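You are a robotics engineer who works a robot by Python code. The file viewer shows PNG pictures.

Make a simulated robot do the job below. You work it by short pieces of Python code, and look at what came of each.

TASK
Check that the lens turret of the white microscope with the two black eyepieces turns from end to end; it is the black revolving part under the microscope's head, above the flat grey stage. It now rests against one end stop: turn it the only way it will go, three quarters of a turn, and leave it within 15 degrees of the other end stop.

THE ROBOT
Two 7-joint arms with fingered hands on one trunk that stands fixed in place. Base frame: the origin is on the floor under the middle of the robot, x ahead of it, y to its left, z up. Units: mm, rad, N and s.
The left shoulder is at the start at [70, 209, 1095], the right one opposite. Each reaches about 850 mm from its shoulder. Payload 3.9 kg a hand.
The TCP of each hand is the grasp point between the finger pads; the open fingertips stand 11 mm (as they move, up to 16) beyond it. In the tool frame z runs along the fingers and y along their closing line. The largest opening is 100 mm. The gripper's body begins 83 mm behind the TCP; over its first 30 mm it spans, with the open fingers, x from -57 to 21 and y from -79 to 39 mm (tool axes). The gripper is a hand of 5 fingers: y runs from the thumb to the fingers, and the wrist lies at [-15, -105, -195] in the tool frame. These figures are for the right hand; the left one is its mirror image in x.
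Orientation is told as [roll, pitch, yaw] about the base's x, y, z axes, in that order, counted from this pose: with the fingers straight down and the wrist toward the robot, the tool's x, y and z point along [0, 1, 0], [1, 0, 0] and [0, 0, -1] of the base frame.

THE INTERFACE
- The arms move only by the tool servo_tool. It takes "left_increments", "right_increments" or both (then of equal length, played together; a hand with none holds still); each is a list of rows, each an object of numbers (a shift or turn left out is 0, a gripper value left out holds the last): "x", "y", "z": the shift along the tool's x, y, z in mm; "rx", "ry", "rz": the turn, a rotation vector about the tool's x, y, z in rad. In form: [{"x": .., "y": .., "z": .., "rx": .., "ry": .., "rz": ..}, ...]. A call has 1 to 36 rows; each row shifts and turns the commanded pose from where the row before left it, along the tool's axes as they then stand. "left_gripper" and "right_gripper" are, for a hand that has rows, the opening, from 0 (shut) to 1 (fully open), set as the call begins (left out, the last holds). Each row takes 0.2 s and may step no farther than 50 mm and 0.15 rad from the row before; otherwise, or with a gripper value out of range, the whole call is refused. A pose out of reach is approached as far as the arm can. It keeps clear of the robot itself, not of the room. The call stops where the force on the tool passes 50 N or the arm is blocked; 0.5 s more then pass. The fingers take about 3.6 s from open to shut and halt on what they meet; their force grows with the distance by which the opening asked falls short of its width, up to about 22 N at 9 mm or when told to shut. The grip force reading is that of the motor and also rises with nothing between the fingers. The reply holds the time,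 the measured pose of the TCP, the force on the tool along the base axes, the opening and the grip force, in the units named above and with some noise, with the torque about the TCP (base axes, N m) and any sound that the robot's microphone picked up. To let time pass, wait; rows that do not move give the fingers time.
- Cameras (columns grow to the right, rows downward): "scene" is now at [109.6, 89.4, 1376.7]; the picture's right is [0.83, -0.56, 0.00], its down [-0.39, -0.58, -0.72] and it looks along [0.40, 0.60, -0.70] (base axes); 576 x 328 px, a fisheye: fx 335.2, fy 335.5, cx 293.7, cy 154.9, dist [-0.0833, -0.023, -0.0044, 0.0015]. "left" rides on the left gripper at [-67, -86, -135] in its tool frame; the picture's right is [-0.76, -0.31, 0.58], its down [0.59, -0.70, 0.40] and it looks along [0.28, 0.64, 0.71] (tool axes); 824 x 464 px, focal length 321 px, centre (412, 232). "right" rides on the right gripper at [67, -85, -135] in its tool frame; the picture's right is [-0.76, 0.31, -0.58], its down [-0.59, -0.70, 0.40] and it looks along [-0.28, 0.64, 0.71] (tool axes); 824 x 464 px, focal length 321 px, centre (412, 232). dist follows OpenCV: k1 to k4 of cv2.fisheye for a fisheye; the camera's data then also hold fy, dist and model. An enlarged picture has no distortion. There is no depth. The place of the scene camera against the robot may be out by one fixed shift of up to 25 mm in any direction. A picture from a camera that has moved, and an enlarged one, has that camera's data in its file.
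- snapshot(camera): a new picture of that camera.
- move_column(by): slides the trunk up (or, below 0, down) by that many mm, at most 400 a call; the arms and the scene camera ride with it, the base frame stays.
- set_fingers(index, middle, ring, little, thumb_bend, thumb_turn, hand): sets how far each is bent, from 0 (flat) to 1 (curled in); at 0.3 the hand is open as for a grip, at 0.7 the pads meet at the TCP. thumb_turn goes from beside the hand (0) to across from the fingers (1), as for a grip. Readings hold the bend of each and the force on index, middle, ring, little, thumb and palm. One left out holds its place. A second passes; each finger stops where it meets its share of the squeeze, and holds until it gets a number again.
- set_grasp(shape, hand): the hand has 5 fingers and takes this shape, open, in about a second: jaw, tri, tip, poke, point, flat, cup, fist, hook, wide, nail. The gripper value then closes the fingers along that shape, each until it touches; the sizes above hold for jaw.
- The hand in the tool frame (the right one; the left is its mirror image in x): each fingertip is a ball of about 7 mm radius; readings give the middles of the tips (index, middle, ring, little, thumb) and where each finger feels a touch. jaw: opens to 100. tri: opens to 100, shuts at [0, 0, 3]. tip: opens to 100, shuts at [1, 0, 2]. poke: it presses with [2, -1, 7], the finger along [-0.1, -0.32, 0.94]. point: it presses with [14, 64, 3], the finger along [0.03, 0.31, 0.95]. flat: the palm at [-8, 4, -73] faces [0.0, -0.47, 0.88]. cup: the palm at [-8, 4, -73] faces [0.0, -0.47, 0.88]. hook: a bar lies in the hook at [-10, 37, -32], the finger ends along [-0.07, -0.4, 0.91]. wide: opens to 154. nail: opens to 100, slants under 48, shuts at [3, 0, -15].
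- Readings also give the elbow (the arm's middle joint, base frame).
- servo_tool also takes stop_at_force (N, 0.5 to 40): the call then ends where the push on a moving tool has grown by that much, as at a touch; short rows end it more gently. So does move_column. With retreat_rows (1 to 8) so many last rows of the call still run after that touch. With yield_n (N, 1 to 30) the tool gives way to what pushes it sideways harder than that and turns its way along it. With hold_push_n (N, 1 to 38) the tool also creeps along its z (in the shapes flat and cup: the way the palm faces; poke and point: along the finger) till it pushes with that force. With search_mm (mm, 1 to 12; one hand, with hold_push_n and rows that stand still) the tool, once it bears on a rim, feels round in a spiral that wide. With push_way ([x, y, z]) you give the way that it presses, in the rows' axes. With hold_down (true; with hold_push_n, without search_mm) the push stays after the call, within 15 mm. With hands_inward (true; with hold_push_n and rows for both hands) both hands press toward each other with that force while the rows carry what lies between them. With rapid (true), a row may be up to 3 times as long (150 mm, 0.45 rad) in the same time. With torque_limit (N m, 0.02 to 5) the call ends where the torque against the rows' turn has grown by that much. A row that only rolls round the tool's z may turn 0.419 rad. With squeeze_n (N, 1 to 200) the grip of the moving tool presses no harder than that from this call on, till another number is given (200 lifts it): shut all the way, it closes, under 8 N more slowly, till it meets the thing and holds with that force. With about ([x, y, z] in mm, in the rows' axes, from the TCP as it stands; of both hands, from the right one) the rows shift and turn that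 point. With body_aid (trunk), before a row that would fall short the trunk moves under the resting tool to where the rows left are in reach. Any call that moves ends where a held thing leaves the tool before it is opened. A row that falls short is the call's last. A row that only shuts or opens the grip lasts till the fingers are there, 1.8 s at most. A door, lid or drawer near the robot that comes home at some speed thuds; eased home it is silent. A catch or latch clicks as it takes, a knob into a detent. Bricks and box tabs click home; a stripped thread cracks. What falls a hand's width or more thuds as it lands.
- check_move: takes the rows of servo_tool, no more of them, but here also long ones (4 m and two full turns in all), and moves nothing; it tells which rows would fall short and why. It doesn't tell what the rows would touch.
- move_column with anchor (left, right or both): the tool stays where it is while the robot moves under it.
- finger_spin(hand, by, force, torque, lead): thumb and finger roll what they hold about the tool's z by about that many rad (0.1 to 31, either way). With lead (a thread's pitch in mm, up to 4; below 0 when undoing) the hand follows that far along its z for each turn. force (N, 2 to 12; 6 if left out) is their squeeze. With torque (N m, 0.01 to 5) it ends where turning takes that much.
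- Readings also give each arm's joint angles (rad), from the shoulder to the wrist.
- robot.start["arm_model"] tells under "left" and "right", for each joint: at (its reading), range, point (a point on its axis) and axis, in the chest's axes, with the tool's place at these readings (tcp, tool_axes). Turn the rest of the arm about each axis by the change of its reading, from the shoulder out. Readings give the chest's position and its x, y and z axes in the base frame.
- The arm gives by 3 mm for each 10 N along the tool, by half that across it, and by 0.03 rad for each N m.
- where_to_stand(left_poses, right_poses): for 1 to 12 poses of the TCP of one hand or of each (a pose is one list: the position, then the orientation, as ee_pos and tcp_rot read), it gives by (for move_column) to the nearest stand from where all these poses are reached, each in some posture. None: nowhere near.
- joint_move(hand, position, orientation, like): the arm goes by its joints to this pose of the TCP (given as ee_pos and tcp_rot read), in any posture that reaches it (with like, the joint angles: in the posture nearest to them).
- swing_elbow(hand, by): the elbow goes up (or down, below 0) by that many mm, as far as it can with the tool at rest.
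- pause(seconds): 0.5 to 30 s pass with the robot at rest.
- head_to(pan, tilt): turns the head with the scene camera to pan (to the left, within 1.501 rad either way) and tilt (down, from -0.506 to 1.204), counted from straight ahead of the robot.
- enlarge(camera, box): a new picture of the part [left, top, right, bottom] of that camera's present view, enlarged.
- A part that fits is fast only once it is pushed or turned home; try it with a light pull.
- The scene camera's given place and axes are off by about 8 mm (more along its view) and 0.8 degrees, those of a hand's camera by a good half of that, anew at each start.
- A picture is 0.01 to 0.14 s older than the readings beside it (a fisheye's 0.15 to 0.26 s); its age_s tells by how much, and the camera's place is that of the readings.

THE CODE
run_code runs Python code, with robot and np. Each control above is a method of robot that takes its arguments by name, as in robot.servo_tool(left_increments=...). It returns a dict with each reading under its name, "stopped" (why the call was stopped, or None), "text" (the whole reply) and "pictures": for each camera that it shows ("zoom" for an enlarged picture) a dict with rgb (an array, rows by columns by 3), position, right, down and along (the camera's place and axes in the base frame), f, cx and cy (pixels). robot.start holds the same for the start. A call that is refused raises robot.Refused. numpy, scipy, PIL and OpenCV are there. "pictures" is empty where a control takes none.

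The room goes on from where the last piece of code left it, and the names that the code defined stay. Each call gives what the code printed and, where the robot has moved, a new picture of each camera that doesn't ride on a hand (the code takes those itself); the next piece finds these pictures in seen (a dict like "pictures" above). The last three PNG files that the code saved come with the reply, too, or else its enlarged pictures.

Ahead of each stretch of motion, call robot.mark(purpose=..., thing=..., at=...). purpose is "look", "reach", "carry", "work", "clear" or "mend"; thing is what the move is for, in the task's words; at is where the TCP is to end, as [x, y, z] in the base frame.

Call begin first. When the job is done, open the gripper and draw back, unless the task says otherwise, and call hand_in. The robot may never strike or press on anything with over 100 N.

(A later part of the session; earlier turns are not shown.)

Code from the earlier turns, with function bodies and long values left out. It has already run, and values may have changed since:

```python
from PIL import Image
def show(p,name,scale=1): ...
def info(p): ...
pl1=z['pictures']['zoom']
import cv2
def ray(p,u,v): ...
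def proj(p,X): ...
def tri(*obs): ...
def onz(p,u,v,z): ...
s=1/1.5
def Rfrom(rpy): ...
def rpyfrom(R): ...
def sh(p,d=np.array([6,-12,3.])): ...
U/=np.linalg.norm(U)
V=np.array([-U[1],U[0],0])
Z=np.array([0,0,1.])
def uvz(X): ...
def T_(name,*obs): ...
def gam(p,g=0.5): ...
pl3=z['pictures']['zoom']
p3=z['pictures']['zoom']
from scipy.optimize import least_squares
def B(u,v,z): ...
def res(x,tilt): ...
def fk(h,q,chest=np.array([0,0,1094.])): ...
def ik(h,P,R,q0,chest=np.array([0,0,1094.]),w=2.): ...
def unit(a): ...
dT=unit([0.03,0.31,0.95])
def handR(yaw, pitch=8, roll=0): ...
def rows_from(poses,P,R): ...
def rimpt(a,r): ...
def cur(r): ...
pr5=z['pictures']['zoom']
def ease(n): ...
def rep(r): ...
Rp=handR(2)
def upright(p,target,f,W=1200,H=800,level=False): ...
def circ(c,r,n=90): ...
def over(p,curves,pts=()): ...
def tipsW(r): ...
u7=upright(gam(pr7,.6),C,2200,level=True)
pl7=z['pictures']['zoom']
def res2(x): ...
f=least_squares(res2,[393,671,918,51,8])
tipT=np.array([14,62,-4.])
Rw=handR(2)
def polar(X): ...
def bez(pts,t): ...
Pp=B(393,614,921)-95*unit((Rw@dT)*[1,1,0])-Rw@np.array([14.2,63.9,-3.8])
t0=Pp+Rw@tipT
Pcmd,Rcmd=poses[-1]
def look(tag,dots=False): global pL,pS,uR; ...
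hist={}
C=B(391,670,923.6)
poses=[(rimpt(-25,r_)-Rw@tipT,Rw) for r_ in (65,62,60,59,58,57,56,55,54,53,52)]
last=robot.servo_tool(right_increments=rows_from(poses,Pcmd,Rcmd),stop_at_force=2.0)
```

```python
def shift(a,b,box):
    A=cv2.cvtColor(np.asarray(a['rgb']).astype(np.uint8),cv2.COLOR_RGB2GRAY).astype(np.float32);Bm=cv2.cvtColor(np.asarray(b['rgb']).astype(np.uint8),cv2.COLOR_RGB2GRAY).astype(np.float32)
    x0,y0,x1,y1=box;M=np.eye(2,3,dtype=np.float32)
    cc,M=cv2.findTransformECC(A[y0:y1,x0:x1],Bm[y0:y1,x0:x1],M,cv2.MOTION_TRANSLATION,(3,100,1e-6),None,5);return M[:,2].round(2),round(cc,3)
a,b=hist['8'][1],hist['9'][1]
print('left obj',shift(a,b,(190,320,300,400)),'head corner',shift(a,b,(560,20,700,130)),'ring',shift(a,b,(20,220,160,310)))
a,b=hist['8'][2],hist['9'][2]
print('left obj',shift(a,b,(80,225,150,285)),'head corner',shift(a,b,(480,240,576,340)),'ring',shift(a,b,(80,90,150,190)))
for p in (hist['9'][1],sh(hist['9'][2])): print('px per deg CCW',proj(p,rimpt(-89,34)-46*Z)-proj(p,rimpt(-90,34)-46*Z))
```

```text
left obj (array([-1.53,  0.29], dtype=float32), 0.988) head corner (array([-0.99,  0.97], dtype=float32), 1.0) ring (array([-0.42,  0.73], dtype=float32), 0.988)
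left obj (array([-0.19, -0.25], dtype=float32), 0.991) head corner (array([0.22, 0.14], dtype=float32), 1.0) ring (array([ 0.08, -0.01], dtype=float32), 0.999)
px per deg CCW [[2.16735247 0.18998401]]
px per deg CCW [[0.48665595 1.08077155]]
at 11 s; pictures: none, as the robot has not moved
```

```python
def arc_rows(a0,a1,n,r=56.,R=None):
    R=Rw if R is None else R
    return rows_from([(rimpt(a,r)-R@tipT,R) for a in np.linspace(a0,a1,n+1)[1:]],rimpt(a0,r)-R@tipT,R)
def way(a,R=None): R=Rw if R is None else R;return [float(x) for x in R.T@unit(C-rimpt(a,50))]
def ft(r):
    X=tipsW(r)[0];a=np.radians(polar(X)[0]);F=np.array(r['right_force'])
    n=np.sin(a)*U-np.cos(a)*V;t=np.cos(a)*U+np.sin(a)*V
    P,R=cur(r)
    print('tip',polar(X),'nominal',polar(P+R@tipT),'Fn %.1f Ft %.1f Fz %.1f'%(F@n,F@t,F[2]),'bend',r['right_bend'][0])
robot.mark(purpose='work',thing='lens turret of the white microscope',at=[float(x) for x in rimpt(-15,57)-Rw@tipT])
last=robot.servo_tool(right_increments=arc_rows(-25,-15,5),hold_push_n=4,push_way=way(-20));rep(last);ft(last)
look('10')
```

```text
t 12.6 stopped None tip [378.4 616.2 923. ] thumb [353.8 585.5 923.8] F(uvz) [-2.5 -2.3  0.3] T [0.02, -0.03, -0.15] ff [2.7, 0.0, 0.0, 0.0, 0.1, 0.0] tipT [13.7, 63.4, -4.3] q [0.796, -0.131, 1.97, 1.124, -1.215, 0.501, 0.065] chest 1072.0
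   >> right_touch: [[11.3, 69.4, 0.3], -, -, -, -]
   >> right joints allow a turn about the tool's z of: [2.269, -0.698]
tip (-13.2, 55.3, 923.0) nominal (-14.6, 55.9, 923.2) Fn 2.8 Ft -1.9 Fz 0.3 bend 0.26
at 13 s; pictures: scene, r10.png, l10.png, s10.png
```

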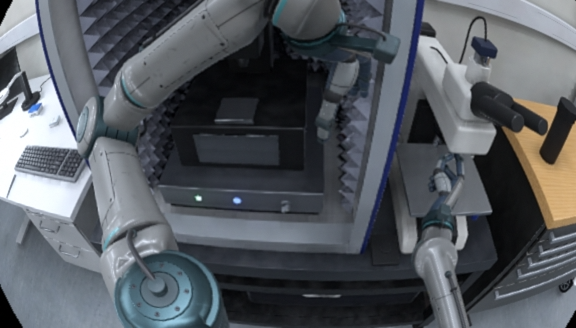

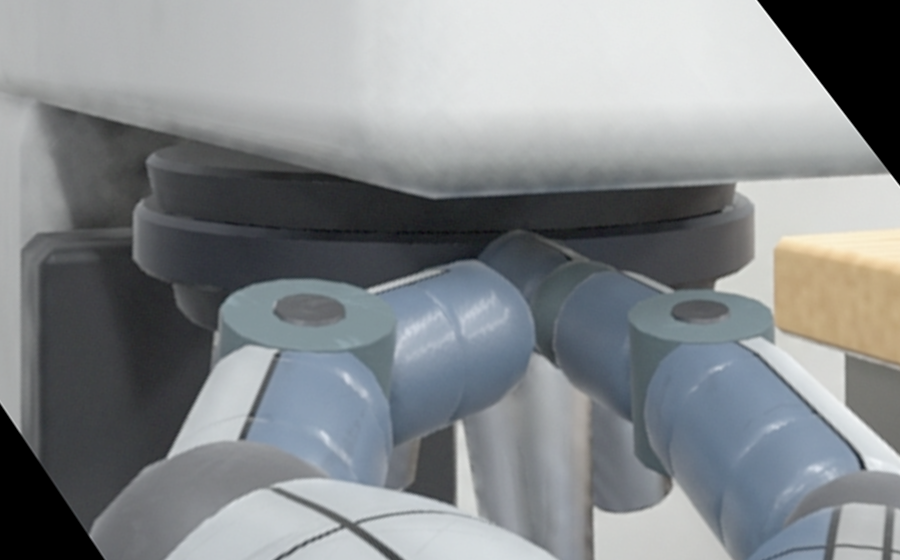

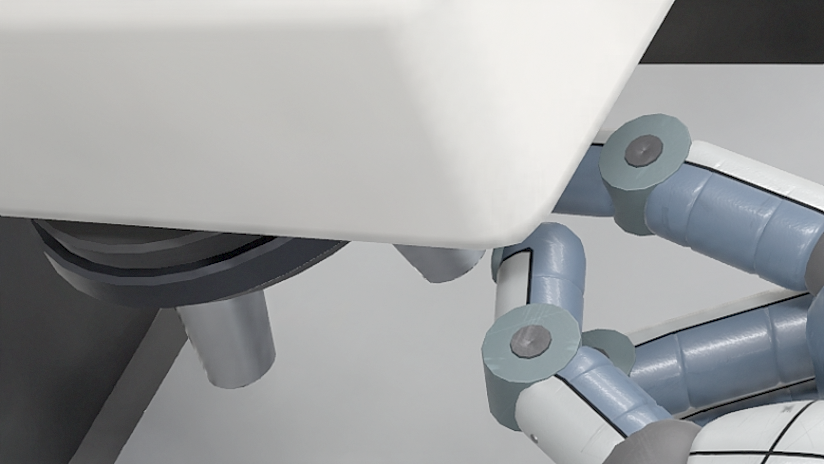

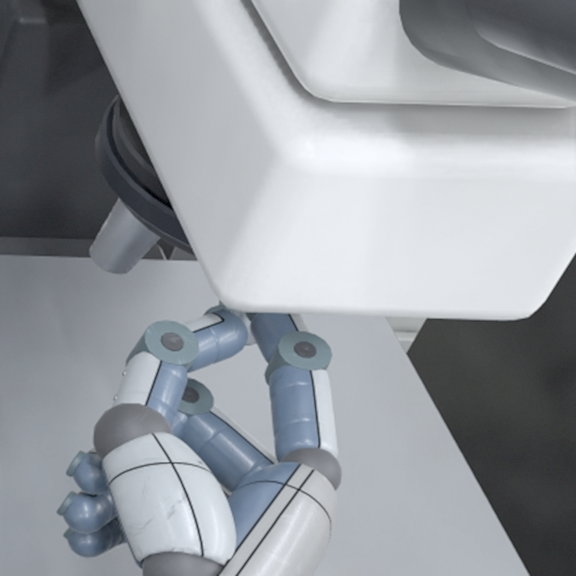

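```python
robot.mark(purpose='work',thing='lens turret of the white microscope',at=[float(x) for x in rimpt(-33,57)-Rw@tipT])
last=robot.servo_tool(right_increments=arc_rows(-15,-33,7),hold_push_n=4,push_way=way(-24));rep(last);ft(last)
look('11')
```

```text
t 14.5 stopped None tip [357.7 624.8 924.3] thumb [337.  593.  924.8] F(uvz) [-1.5 -2.2  0.8] T [0.02, -0.05, -0.09] ff [2.5, 0.1, 0.0, 0.0, 0.0, 0.0] tipT [13.9, 60.2, -1.9] q [0.798, -0.171, 1.953, 1.098, -1.229, 0.529, 0.059] chest 1072.0
   >> right_touch: [[9.9, 68.0, 2.2], -, -, -, -]
   >> right joints allow a turn about the tool's z of: [2.269, -0.698]
tip (-36.3, 56.2, 924.3) nominal (-33.5, 55.9, 924.2) Fn 2.7 Ft 0.1 Fz 0.8 bend 0.27
at 15 s; pictures: scene, r11.png, l11.png, s11.png
```

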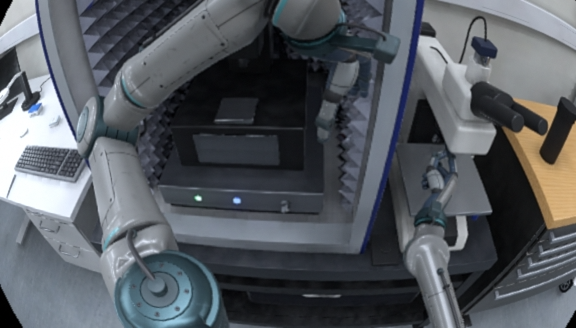

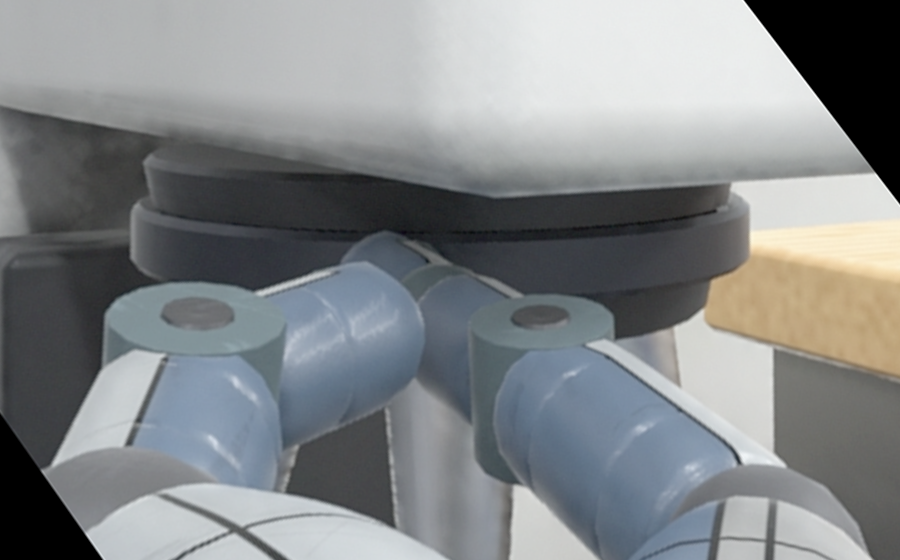

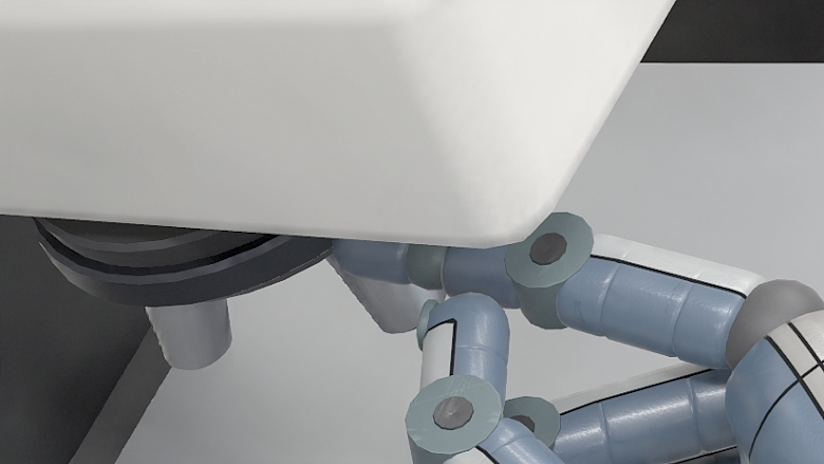

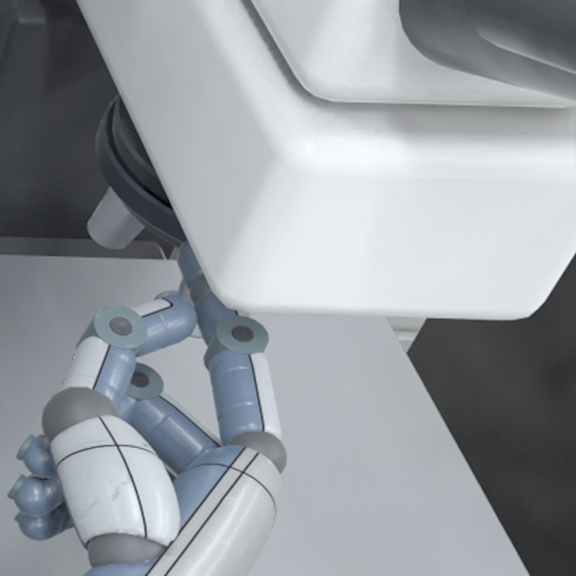

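```python
robot.mark(purpose='work',thing='lens turret of the white microscope',at=[float(x) for x in rimpt(-53,56)-Rw@tipT])
last=robot.servo_tool(right_increments=arc_rows(-33,-53,5),hold_push_n=3.5,push_way=way(-43));rep(last);ft(last)
look('12')
def objs(turn):
    cs=[]
    for k in range(4):
        a=90*k-turn;cs.append(circ(rimpt(a,34)-(923.6-875.5)*Z,8.3))
    return cs
def panel(items,name):
    ims=[]
    for tag,turn in items:
        a=over(gam(hist[tag][1],.6),objs(turn))['rgb'];b=over(sh(gam(hist[tag][2],.6)),objs(turn))['rgb']
        ims.append(np.hstack([a[164:464,:600],b[80:380,:450]]))
    Image.fromarray(np.vstack(ims)).save(name)
panel([('9',0),('11',23),('12',46)],'pan.png')
```

```text
t 16.0 stopped None tip [345.8 637.  925.1] thumb [323.8 605.8 925.1] F(uvz) [-1.8 -2.1 -0.1] T [0.01, -0.01, -0.01] ff [2.2, 0.1, 0.1, 0.0, 0.0, 0.1] tipT [14.5, 61.2, -2.8] q [0.817, -0.236, 1.937, 1.018, -1.269, 0.543, 0.101] chest 1072.0
   >> right_touch: [[9.9, 67.6, 0.7], -, -, -, -]
   >> right joints allow a turn about the tool's z of: [2.094, -0.349]
tip (-53.9, 56.0, 925.1) nominal (-52.5, 55.5, 924.6) Fn 2.7 Ft 0.7 Fz -0.1 bend 0.27
at 16 s; pictures: scene, l12.png, s12.png, pan.png
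```

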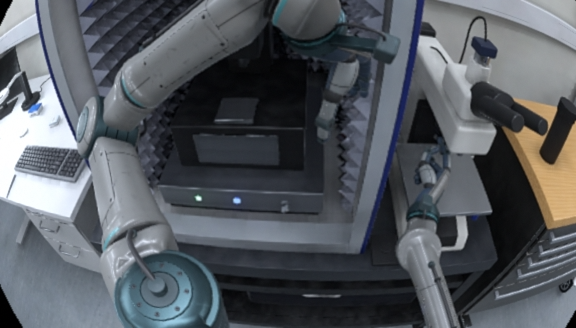

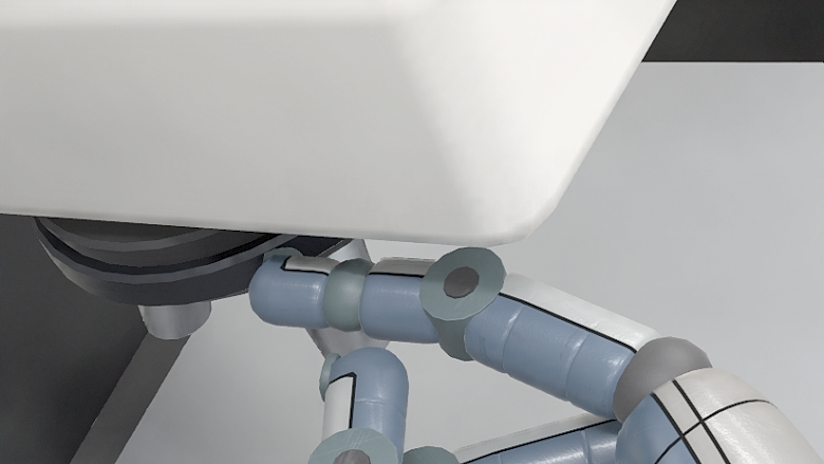

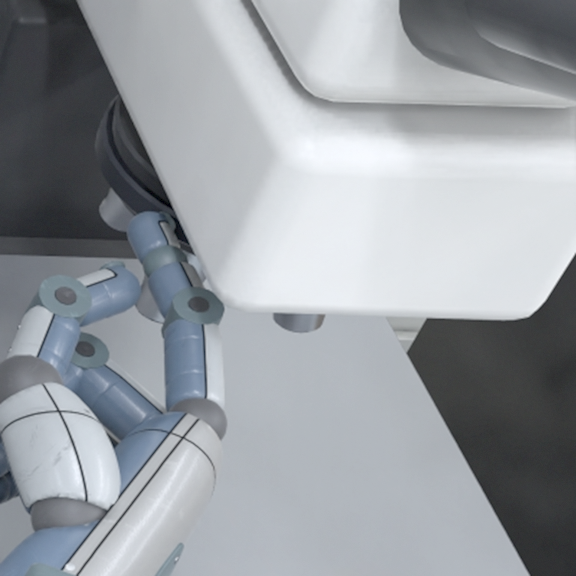

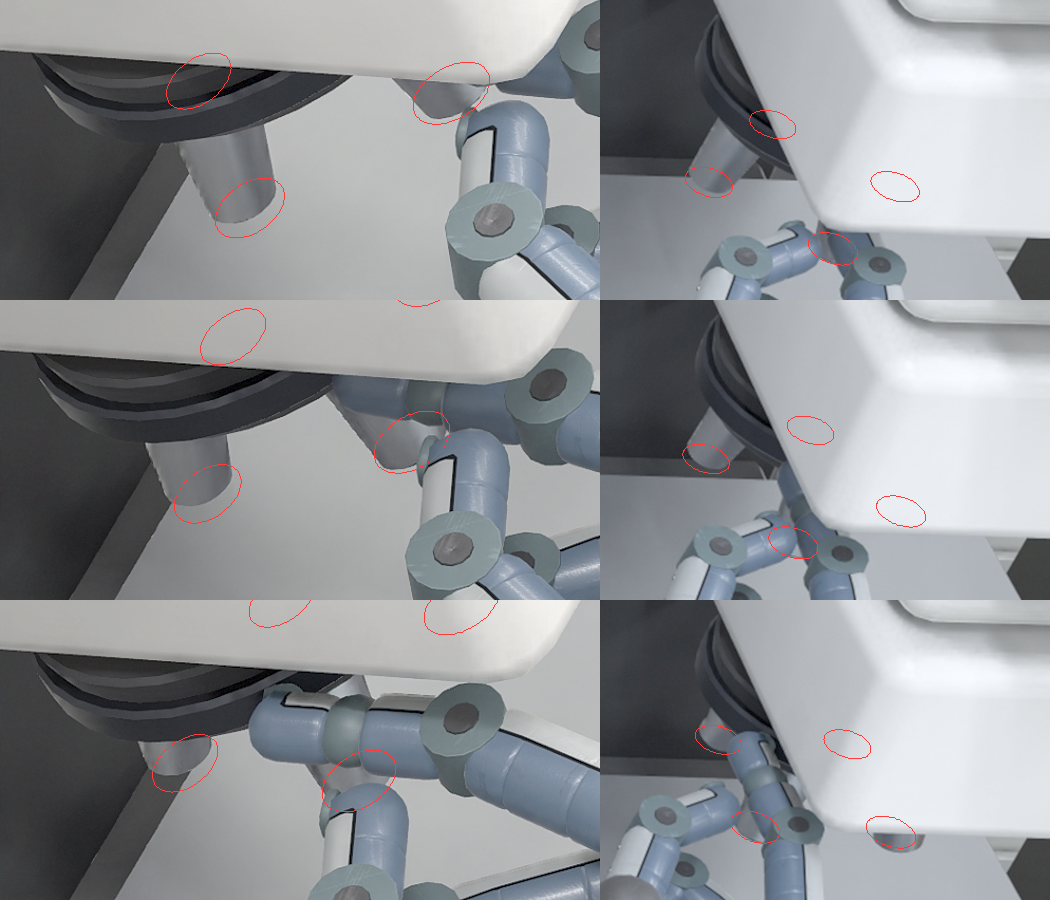

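```python
def go_back(a1):
    global last
    P,R=cur(last);a0,r0,z0=polar(P+R@tipT)
    pts=[rimpt(a0,r0+4),rimpt(a0+3,r0+10)]
    for t in np.linspace(0,1,7)[1:]:
        e=3*t*t-2*t**3;e=.5*e+.5*t
        pts.append(rimpt(a0+3+(a1-3-a0-3)*e,66+3*np.sin(np.pi*t)))
    pts.append(rimpt(a1,61))
    rows=rows_from([(X-Rw@tipT,Rw) for X in pts],rimpt(a0,r0-.6)-Rw@tipT,Rw)
    ck=robot.check_move(right_increments=rows)['text'].split('\n')[0];print(ck);assert 'every row' in ck
    robot.mark(purpose='reach',thing='lens turret of the white microscope',at=[float(x) for x in rimpt(a1,56)-Rw@tipT])
    last=robot.servo_tool(right_increments=rows);rep(last);ft(last)
    assert last['stopped'] is None
    if last['right_finger forces'][0]<0.6:
        rows=rows_from([(rimpt(a1,r_)-Rw@tipT,Rw) for r_ in (59,57.5,56.5,55.5,54.5,53.5,52.5,51.5)],rimpt(a1,61)-Rw@tipT,Rw)
        last=robot.servo_tool(right_increments=rows,stop_at_force=2.0);rep(last);ft(last)
go_back(52)
look('13');panel([('12',45),('13',45)],'pan.png');show(uR,'r13b.png')
```

```text
every row is in reach
t 18.3 stopped None tip [438.  634.6 921.9] thumb [414.2 602.1 923.8] F(uvz) [-0.9 -0.5  0.9] T [0.01, -0.03, 0.01] ff [0.1, 0.1, 0.0, 0.1, 0.1, 0.0] tipT [12.6, 63.3, -2.5] q [0.904, -0.175, 2.016, 0.876, -1.473, 0.36, 0.473] chest 1072.4
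   >> right joints allow a turn about the tool's z of: [0.0, -0.349]
tip (53.0, 58.8, 921.9) nominal (51.0, 59.5, 923.1) Fn -0.4 Ft -0.9 Fz 0.9 bend 0.25
t 20.3 stopped stopped in row 8 (right hand): the force on the tool changed by as much as was asked; the commanded pose now lies on the row's line, as far along as the tool got tip [437.5 635.8 922.7] thumb [412.5 605.3 923.4] F(uvz) [ 2.8 -1.5  0.2] T [0.08, -0.02, -0.14] ff [2.4, 0.2, 0.0, 0.0, 0.0, 0.0] tipT [13.9, 63.7, -4.5] q [0.909, -0.192, 2.009, 0.857, -1.473, 0.374, 0.471] chest 1072.4
   >> right_touch: [[13.9, 60.3, 1.1], -, -, -, -]
   >> right joints allow a turn about the tool's z of: [0.0, -0.349]
   >> stopped in row 8 (right hand): the force on the tool changed by as much as was asked; the commanded pose now lies on the row's line, as far along as the tool got
tip (53.7, 57.8, 922.7) nominal (52.5, 56.4, 922.8) Fn 3.2 Ft 0.4 Fz 0.2 bend 0.25
at 20 s; pictures: scene, s13.png, pan.png, r13b.png
```

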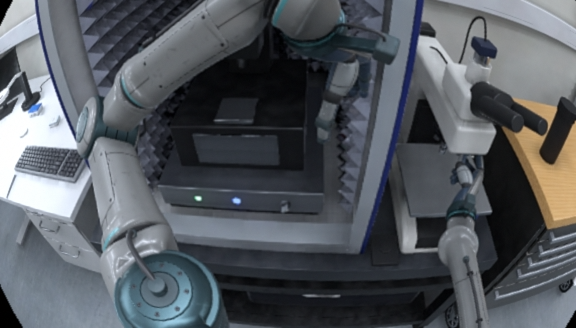

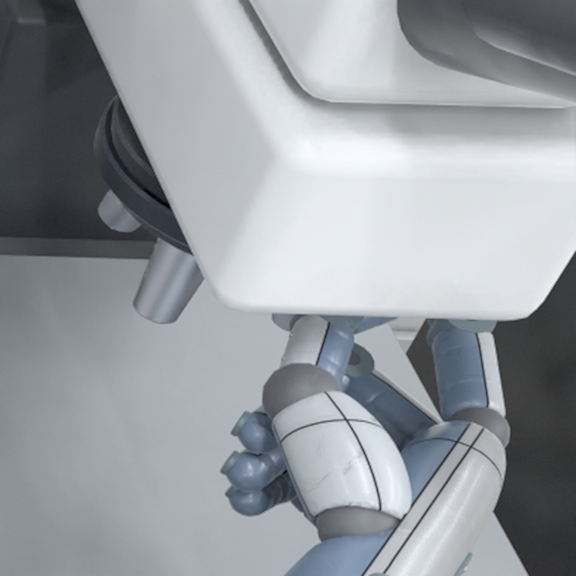

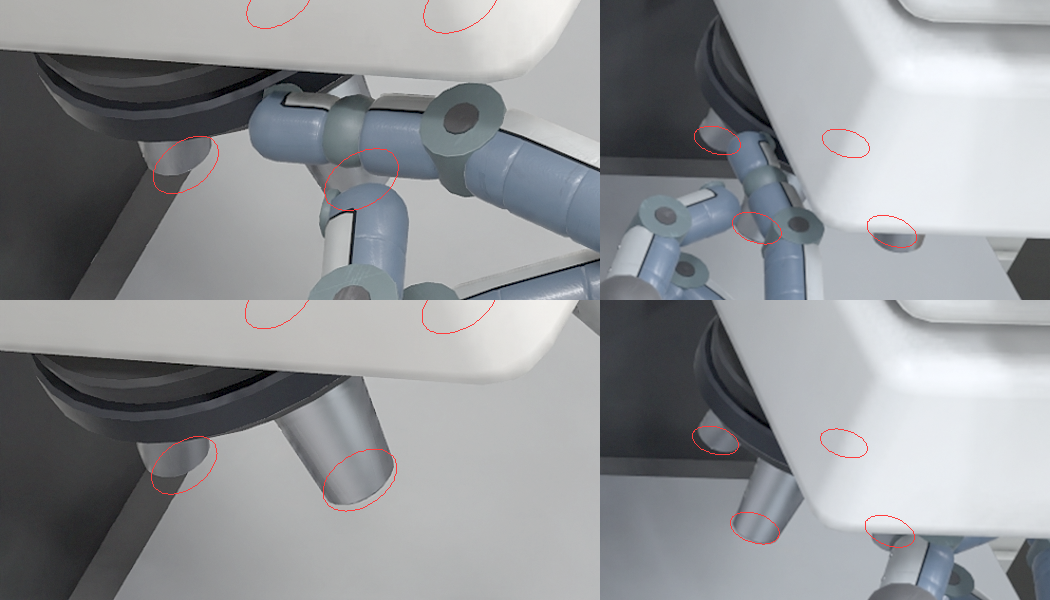

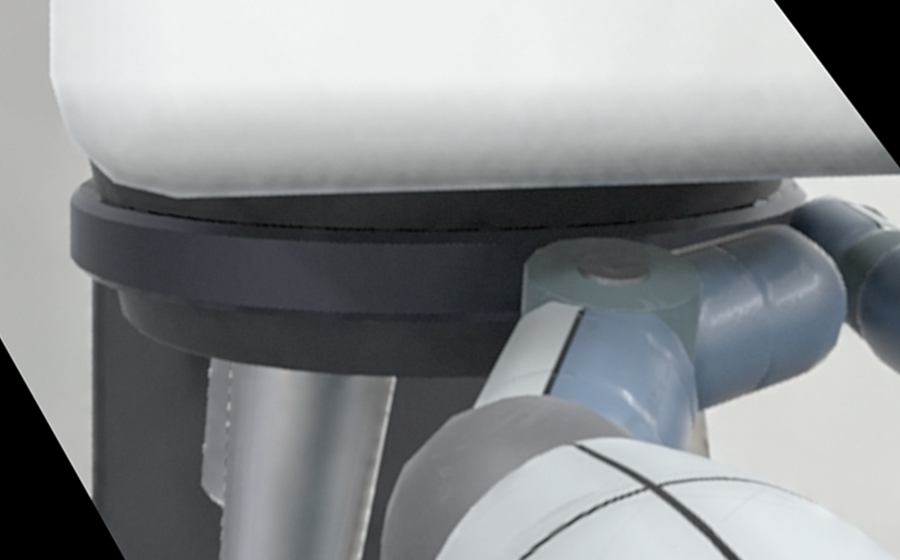

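```python
def stroke_rows(a0,a1,n,dz=0.):
    rr=lambda a:53.7-1.5*np.sin(np.radians(a))
    return rows_from([(rimpt(a,rr(a))+dz*Z-Rw@tipT,Rw) for a in a0+(a1-a0)*ease(n)],rimpt(a0,rr(a0))-Rw@tipT,Rw)
robot.mark(purpose='work',thing='lens turret of the white microscope',at=[float(x) for x in rimpt(-53,56)-Rw@tipT])
last=robot.servo_tool(right_increments=stroke_rows(52,-53,20,.5),hold_push_n=3,push_way=way(0));rep(last);ft(last)
look('14');panel([('13',45),('14',163)],'pan.png');show(uR,'r14b.png')
```

```text
t 24.8 stopped None tip [347.1 634.  922.3] thumb [324.2 602.3 923. ] F(uvz) [-3.3 -2.5 -1.2] T [0.06, 0.04, -0.1] ff [3.9, 0.0, 0.0, 0.0, 0.1, 0.0] tipT [13.8, 62.2, -2.6] q [0.806, -0.225, 1.941, 1.038, -1.262, 0.552, 0.084] chest 1072.7
   >> right_touch: [[10.3, 70.0, 0.9], -, -, -, -]
   >> right joints allow a turn about the tool's z of: [2.094, -0.524]
   >> heard: click
tip (-50.6, 56.7, 922.3) nominal (-49.4, 57.4, 922.3) Fn 4.1 Ft -0.2 Fz -1.2 bend 0.25
at 25 s; pictures: scene, s14.png, pan.png, r14b.png
```

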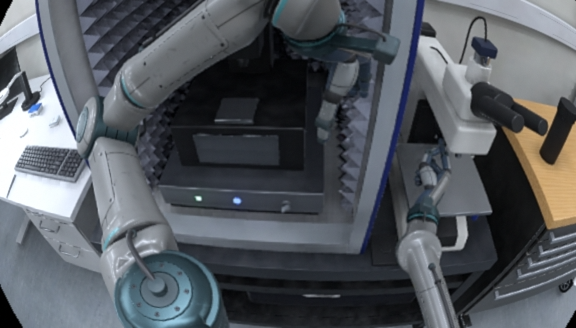

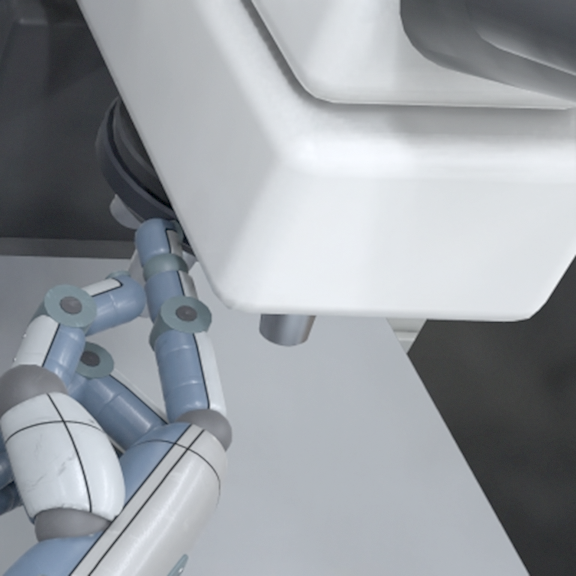

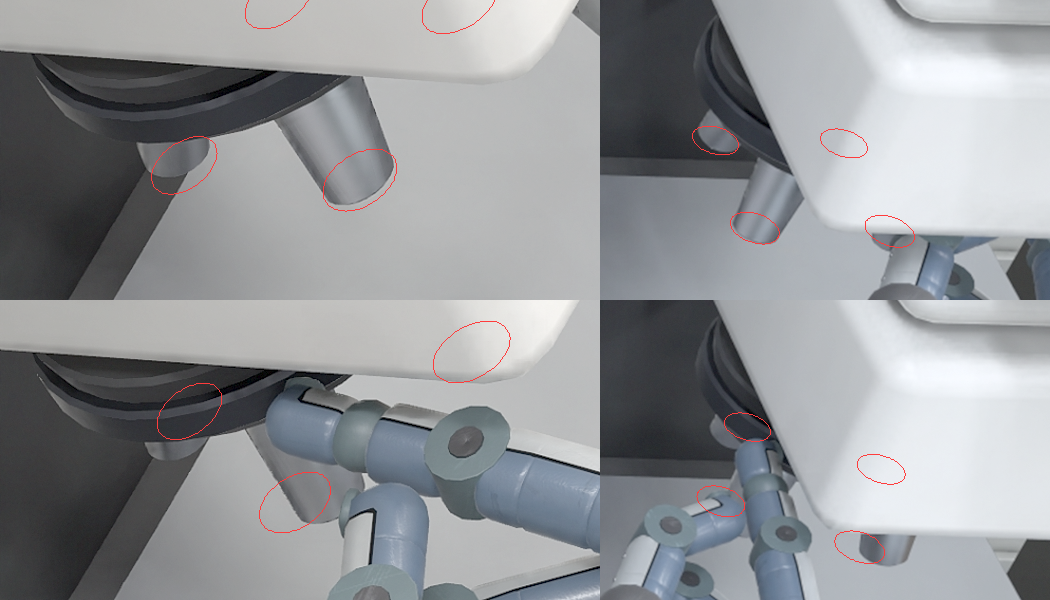

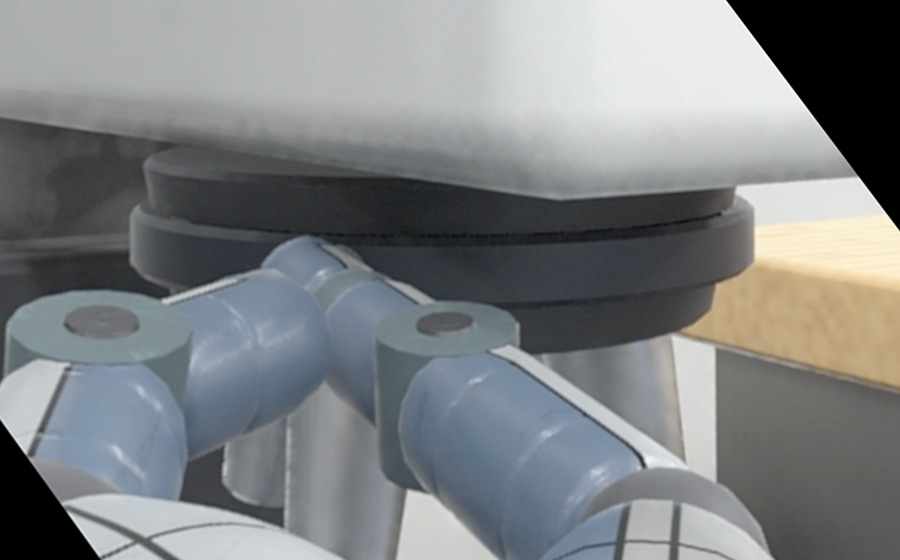

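```python
def arc2(a0,a1,n,dz=0.,dr=0.,r=56.):
    return rows_from([(rimpt(a0+(a1-a0)*t,r+dr*t)+dz*t*Z-Rw@tipT,Rw) for t in np.linspace(0,1,n+1)[1:]],rimpt(a0,r)-Rw@tipT,Rw)
rows=arc2(-49.5,-65,4,dz=1.0)
ck=robot.check_move(right_increments=rows)['text'].split('\n')[0];print(ck);assert 'every row' in ck
robot.mark(purpose='work',thing='lens turret of the white microscope',at=[float(x) for x in rimpt(-65,56)-Rw@tipT])
last=robot.servo_tool(right_increments=rows,hold_push_n=4,push_way=way(-57));rep(last);ft(last)
look('15');panel([('14',143),('15',160)],'pan.png');show(uR,'r15b.png')
```

```text
every row is in reach
t 26.2 stopped None tip [340.2 645.2 925.8] thumb [317.5 614.9 926.7] F(uvz) [-2.5 -1.2 -0.7] T [0.0, 0.06, -0.04] ff [2.5, 0.0, 0.0, 0.1, 0.0, 0.0] tipT [13.8, 61.5, -4.0] q [0.836, -0.283, 1.93, 0.955, -1.295, 0.55, 0.138] chest 1072.7
   >> right_touch: [[10.5, 69.4, 0.9], -, -, -, -]
   >> right joints allow a turn about the tool's z of: [1.92, 0.0]
tip (-63.9, 56.5, 925.8) nominal (-63.8, 56.0, 926.0) Fn 2.7 Ft -0.0 Fz -0.7 bend 0.26
at 26 s; pictures: scene, s15.png, pan.png, r15b.png
```

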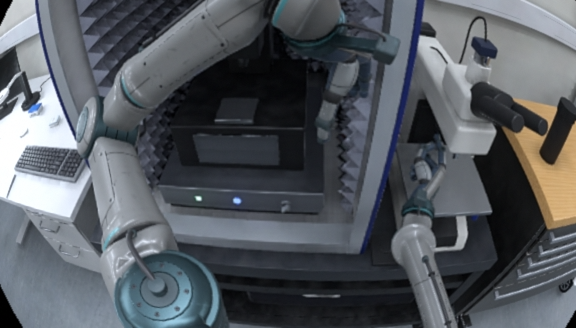

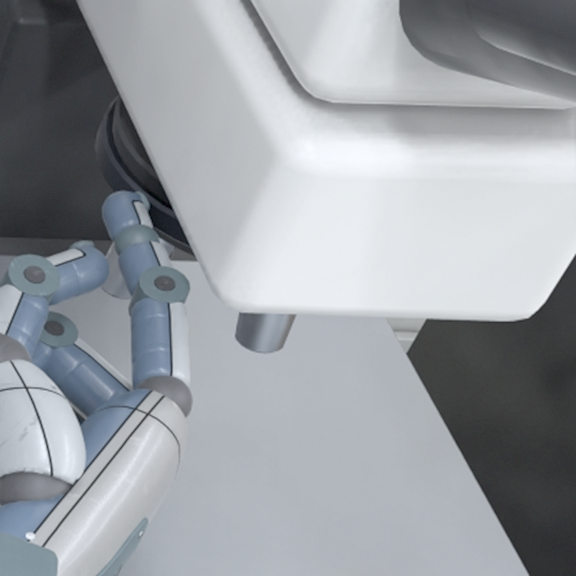

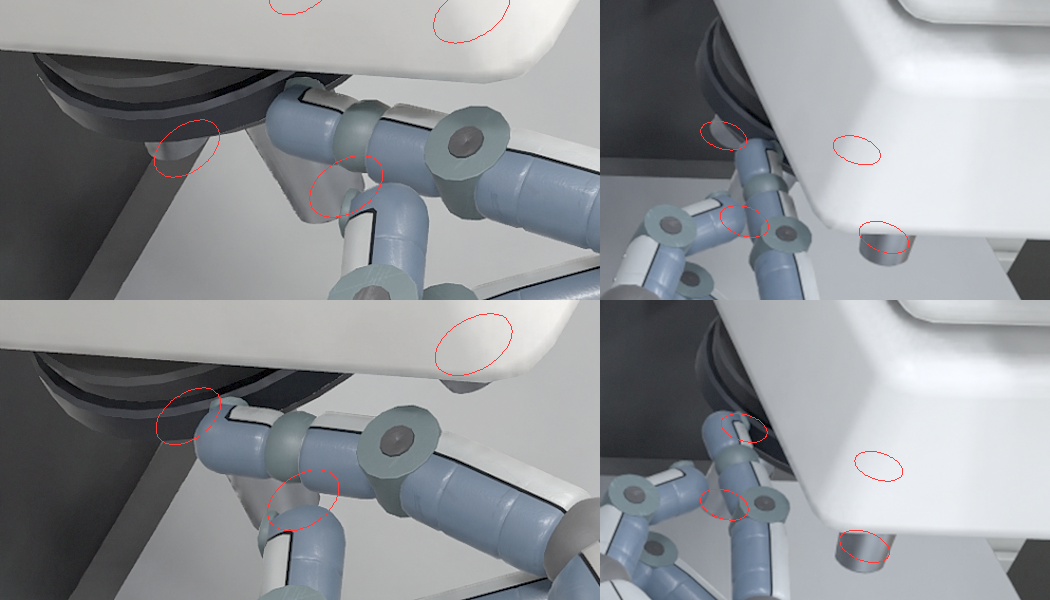

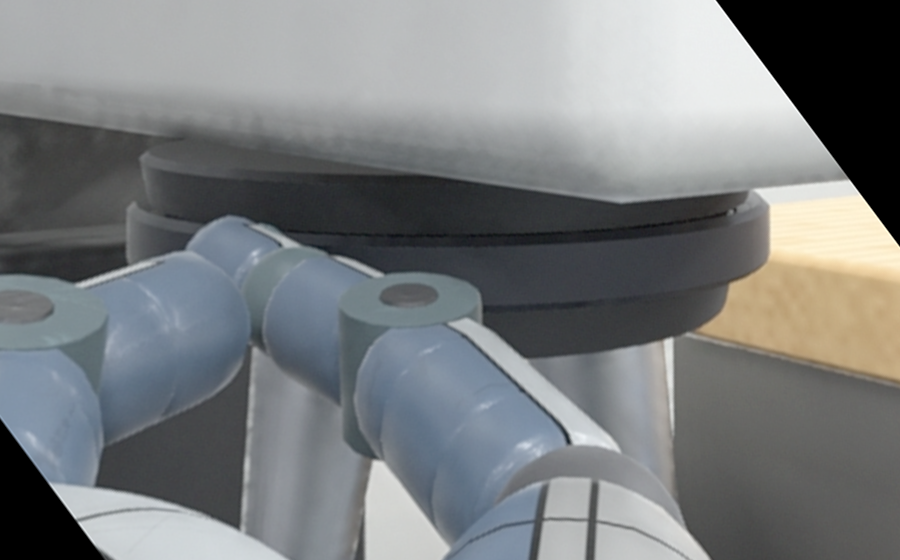

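```python
go_back(55)
look('16')
P,R=cur(last);a_,r_,z_=polar(P+R@tipT)
assert last['right_finger forces'][0]>0.6 and max(last['right_finger forces'][1:])<0.6 and abs(z_-924)<2.5
robot.mark(purpose='work',thing='lens turret of the white microscope',at=[float(x) for x in rimpt(-48,56)-Rw@tipT])
last=robot.servo_tool(right_increments=arc2(55,15,8,dz=924.2-z_,dr=0.7,r=54),hold_push_n=4,push_way=way(35));rep(last);ft(last)
assert last['stopped'] is None
last=robot.servo_tool(right_increments=arc2(15,-25,8,dr=0.7,r=54.5),hold_push_n=4,push_way=way(-5));rep(last);ft(last)
look('17');panel([('16',158),('17',245)],'pan.png');show(uR,'r17b.png')
```

```text
every row is in reach
t 28.5 stopped None tip [440.  634.5 925.6] thumb [417.3 604.2 926.4] F(uvz) [0.2 0.5 0.4] T [-0.05, -0.01, 0.04] ff [0.0, 0.1, 0.0, 0.0, 0.1, 0.0] tipT [13.8, 61.5, -4.0] q [0.916, -0.182, 2.012, 0.862, -1.47, 0.363, 0.482] chest 1072.7
   >> right joints allow a turn about the tool's z of: [0.0, -0.349]
tip (54.0, 60.5, 925.6) nominal (54.4, 60.8, 925.8) Fn -0.1 Ft 0.6 Fz 0.4 bend 0.27
t 30.4 stopped stopped in row 7 (right hand): the force on the tool changed by as much as was asked; the commanded pose now lies on the row's line, as far along as the tool got tip [436.4 638.5 926.3] thumb [412.9 607.3 926.3] F(uvz) [ 3.6 -2.4  0.8] T [0.03, 0.0, -0.12] ff [2.5, 0.0, 0.0, 0.0, 0.0, 0.0] tipT [14.6, 62.5, -3.2] q [0.92, -0.197, 2.004, 0.843, -1.475, 0.377, 0.483] chest 1072.7
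   >> right_touch: [[13.7, 59.8, -0.1], -, -, -, -]
   >> right joints allow a turn about the tool's z of: [0.0, -0.349]
   >> stopped in row 7 (right hand): the force on the tool changed by as much as was asked; the commanded pose now lies on the row's line, as far along as the tool got
tip (55.2, 55.3, 926.3) nominal (54.4, 55.6, 925.6) Fn 4.3 Ft 0.1 Fz 0.8 bend 0.25
t 32.5 stopped None tip [402.4 615.5 924.1] thumb [382.1 585.7 924.3] F(uvz) [ 1.  -3.8  1.2] T [0.01, -0.1, -0.23] ff [3.8, 0.1, 0.0, 0.1, 0.1, 0.0] tipT [14.4, 58.9, -3.3] q [0.824, -0.124, 1.995, 1.065, -1.269, 0.454, 0.169] chest 1072.7
   >> right_touch: [[11.7, 64.6, 1.8], -, -, -, -]
   >> right joints allow a turn about the tool's z of: [0.0, 0.0]
   >> heard: click
tip (11.8, 55.7, 924.1) nominal (15.1, 56.0, 923.7) Fn 3.9 Ft 0.2 Fz 1.2 bend 0.29
t 34.5 stopped None tip [362.3 621.7 922.8] thumb [342.1 590.3 924.1] F(uvz) [-1.4 -1.9  0.4] T [0.02, -0.01, -0.05] ff [1.9, 0.0, 0.1, 0.0, 0.1, 0.0] tipT [13.1, 59.4, -2.0] q [0.801, -0.159, 1.95, 1.105, -1.229, 0.532, 0.07] chest 1072.7
   >> right_touch: [[10.0, 65.7, 3.7], -, -, -, -]
   >> right joints allow a turn about the tool's z of: [2.269, -0.698]
tip (-30.7, 56.2, 922.8) nominal (-27.4, 55.6, 923.6) Fn 2.3 Ft -0.2 Fz 0.4 bend 0.29
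at 35 s; pictures: scene, s17.png, pan.png, r17b.png
```

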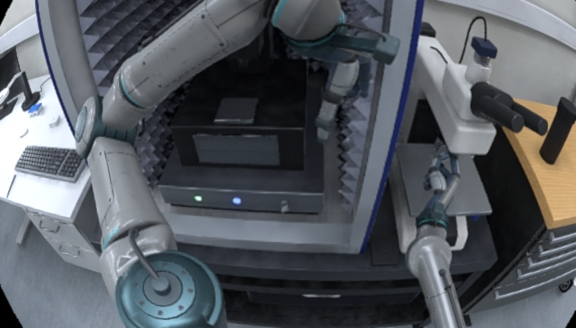

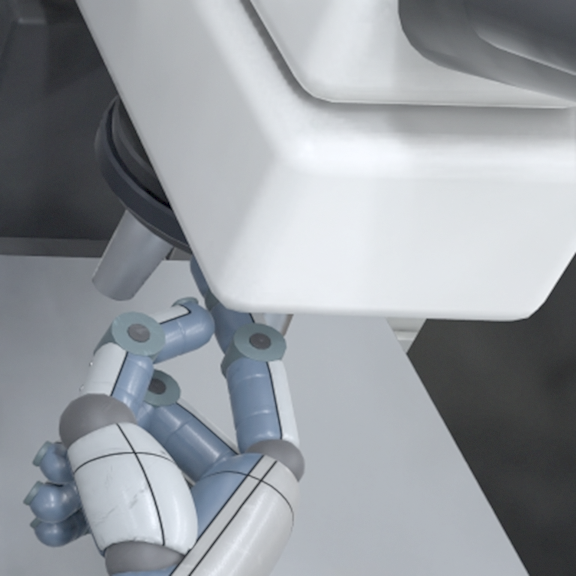

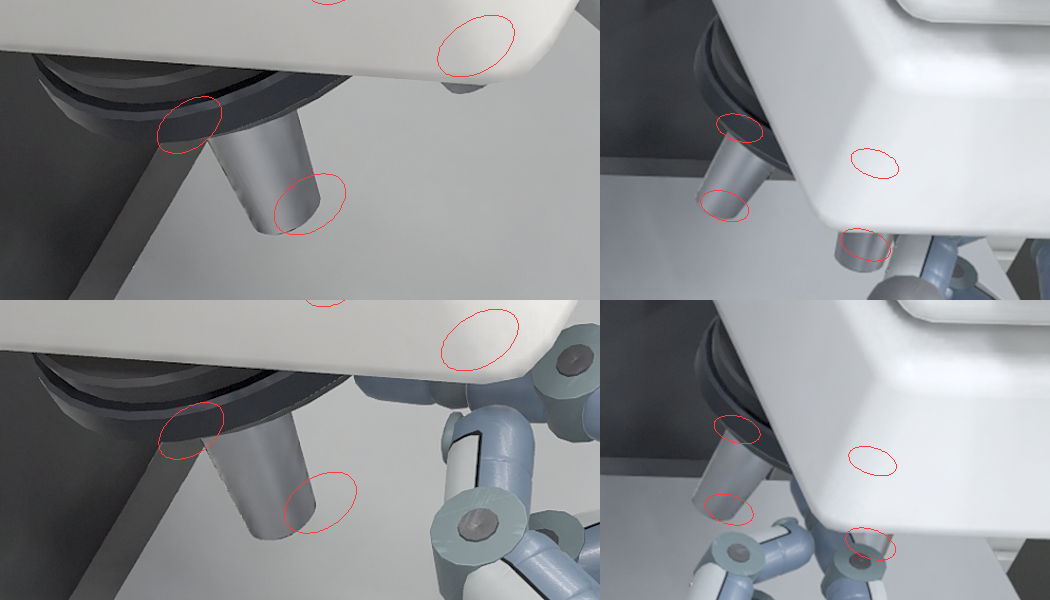

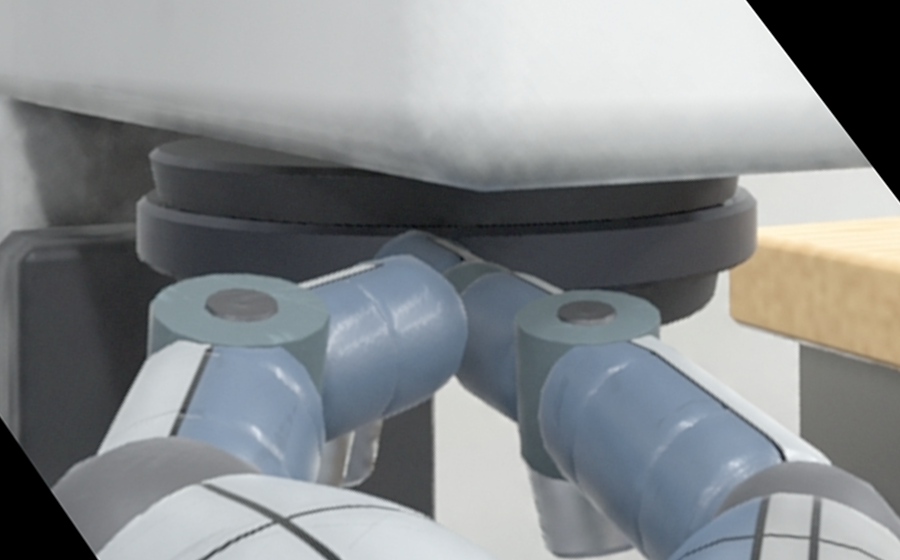

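```python
robot.mark(purpose='work',thing='lens turret of the white microscope',at=[float(x) for x in rimpt(-56,56)-Rw@tipT])
last=robot.servo_tool(right_increments=arc2(-27.5,-56,10,dr=0.3,r=55),hold_push_n=4,push_way=way(-43));rep(last);ft(last)
look('18');panel([('9',0),('18',270)],'pan.png');show(uR,'r18b.png')
```

```text
t 37.0 stopped None tip [345.6 634.5 925.4] thumb [321.5 604.4 924.2] F(uvz) [-1.3 -3.7  0.2] T [0.06, -0.09, -0.21] ff [4.2, 0.0, 0.0, 0.0, 0.0, 0.1] tipT [15.7, 62.6, -4.2] q [0.817, -0.239, 1.927, 1.019, -1.272, 0.569, 0.099] chest 1072.7
   >> right_touch: [[11.4, 70.2, -0.3], -, -, -, -]
   >> right joints allow a turn about the tool's z of: [2.094, -0.349]
   >> heard: click
tip (-52.0, 57.7, 925.4) nominal (-52.5, 58.1, 923.7) Fn 3.3 Ft 2.1 Fz 0.2 bend 0.25
at 37 s; pictures: scene, s18.png, pan.png, r18b.png
```

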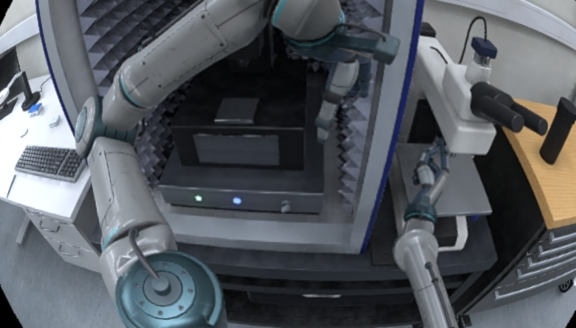

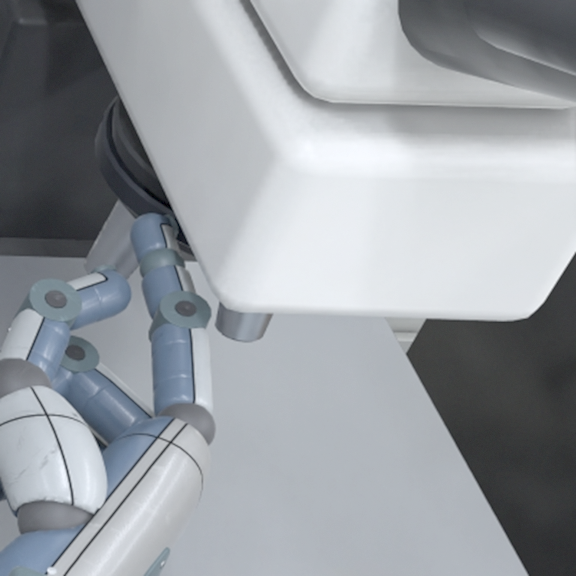

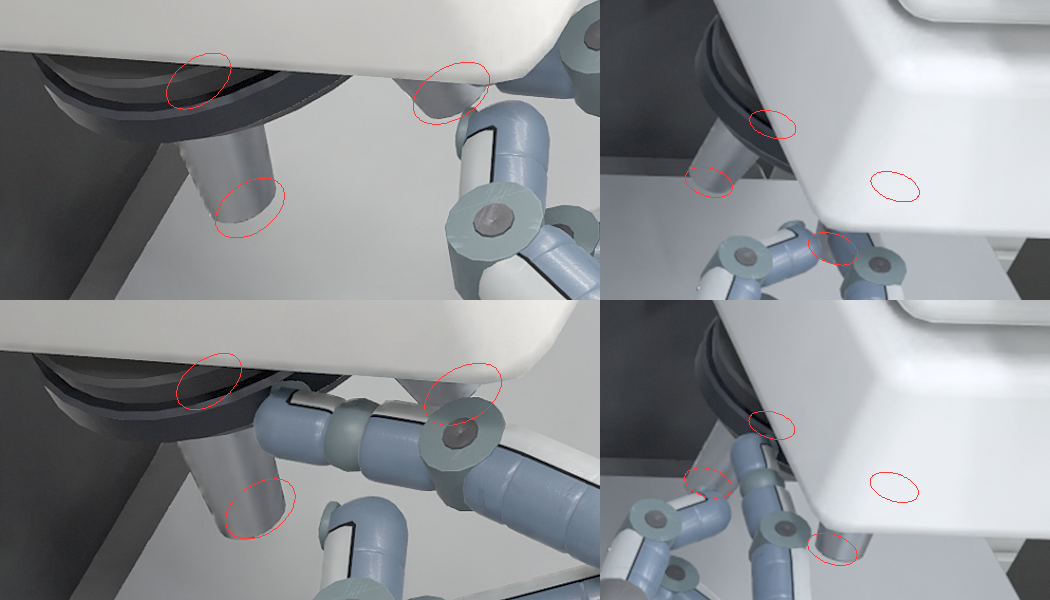

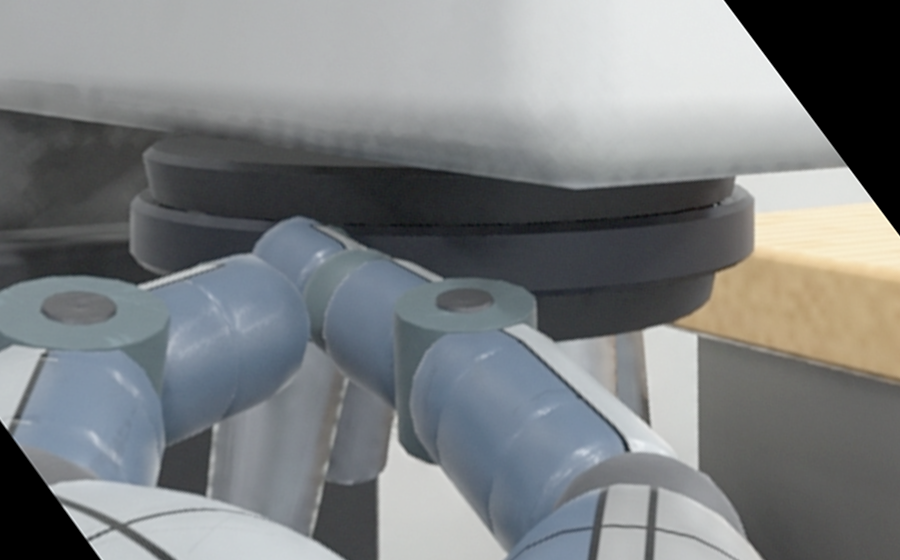

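```python
P,R=cur(last);a_,r_,z_=polar(P+R@tipT)
end=B(400,460,923.6)
pts=[rimpt(a_+1,r_+3),rimpt(a_+1,r_+9)]+[bez([rimpt(a_+1,r_+9),B(325,590,923.6),end],t) for t in ease(9)]
robot.mark(purpose='clear',thing='lens turret of the white microscope',at=[float(x) for x in end-Rw@tipT])
last=robot.servo_tool(right_increments=rows_from([(X-Rw@tipT,Rw) for X in pts],rimpt(a_,r_-1)-Rw@tipT,Rw));rep(last)
assert last['stopped'] is None
last=robot.set_grasp(shape='jaw',hand='right');rep(last);print(last['right_grip_width'],last['left_ee_pos'],last['left_force'])
look('19')
pr=robot.snapshot(camera='right')['pictures']['right'];c=proj(pr,C-20*Z)[0]
pz=robot.enlarge(camera='right',box=[int(c[0]-110),int(c[1]-62),int(c[0]+110),int(c[1]+62)])['pictures']['zoom']
u19=upright(gam(pz,.6),C-15*Z,2400,level=True);show(u19,'u19.png')
Image.fromarray(np.vstack([np.hstack([gam(hist[t][1],.6)['rgb'][164:464,:600],gam(hist[t][2],.6)['rgb'][80:380,:450]]) for t in('10','19')])).save('cmp.png')
```

```text
t 39.8 stopped None tip [397.6 459.3 923.9] thumb [375.  428.9 924.2] F(uvz) [-0.1  1.  -0.5] T [-0.03, -0.04, 0.0] ff [0.1, 0.0, 0.0, 0.0, 0.0, 0.1] tipT [14.2, 61.5, -3.7] q [0.632, 0.417, 1.941, 1.826, -1.044, 0.635, -0.138] chest 1074.4
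   >> right joints allow a turn about the tool's z of: [6.283, -5.411]
t 40.6 stopped None tip [389.8 462.4 917.6] thumb [286.9 429.8 907.9] F(uvz) [0.7 0.1 0.5] T [-0.03, 0.0, 0.01] ff [0.0, 0.0, 0.0, 0.0, 0.0, 0.0] tipT [7.6, 55.0, 0.6] q [0.63, 0.415, 1.941, 1.824, -1.047, 0.634, -0.134] chest 1074.4
97.9 [369.7, 335.3, 1097.5] [0.0, -0.7, 0.4]
at 41 s; pictures: scene, s19.png, u19.png, cmp.png
```

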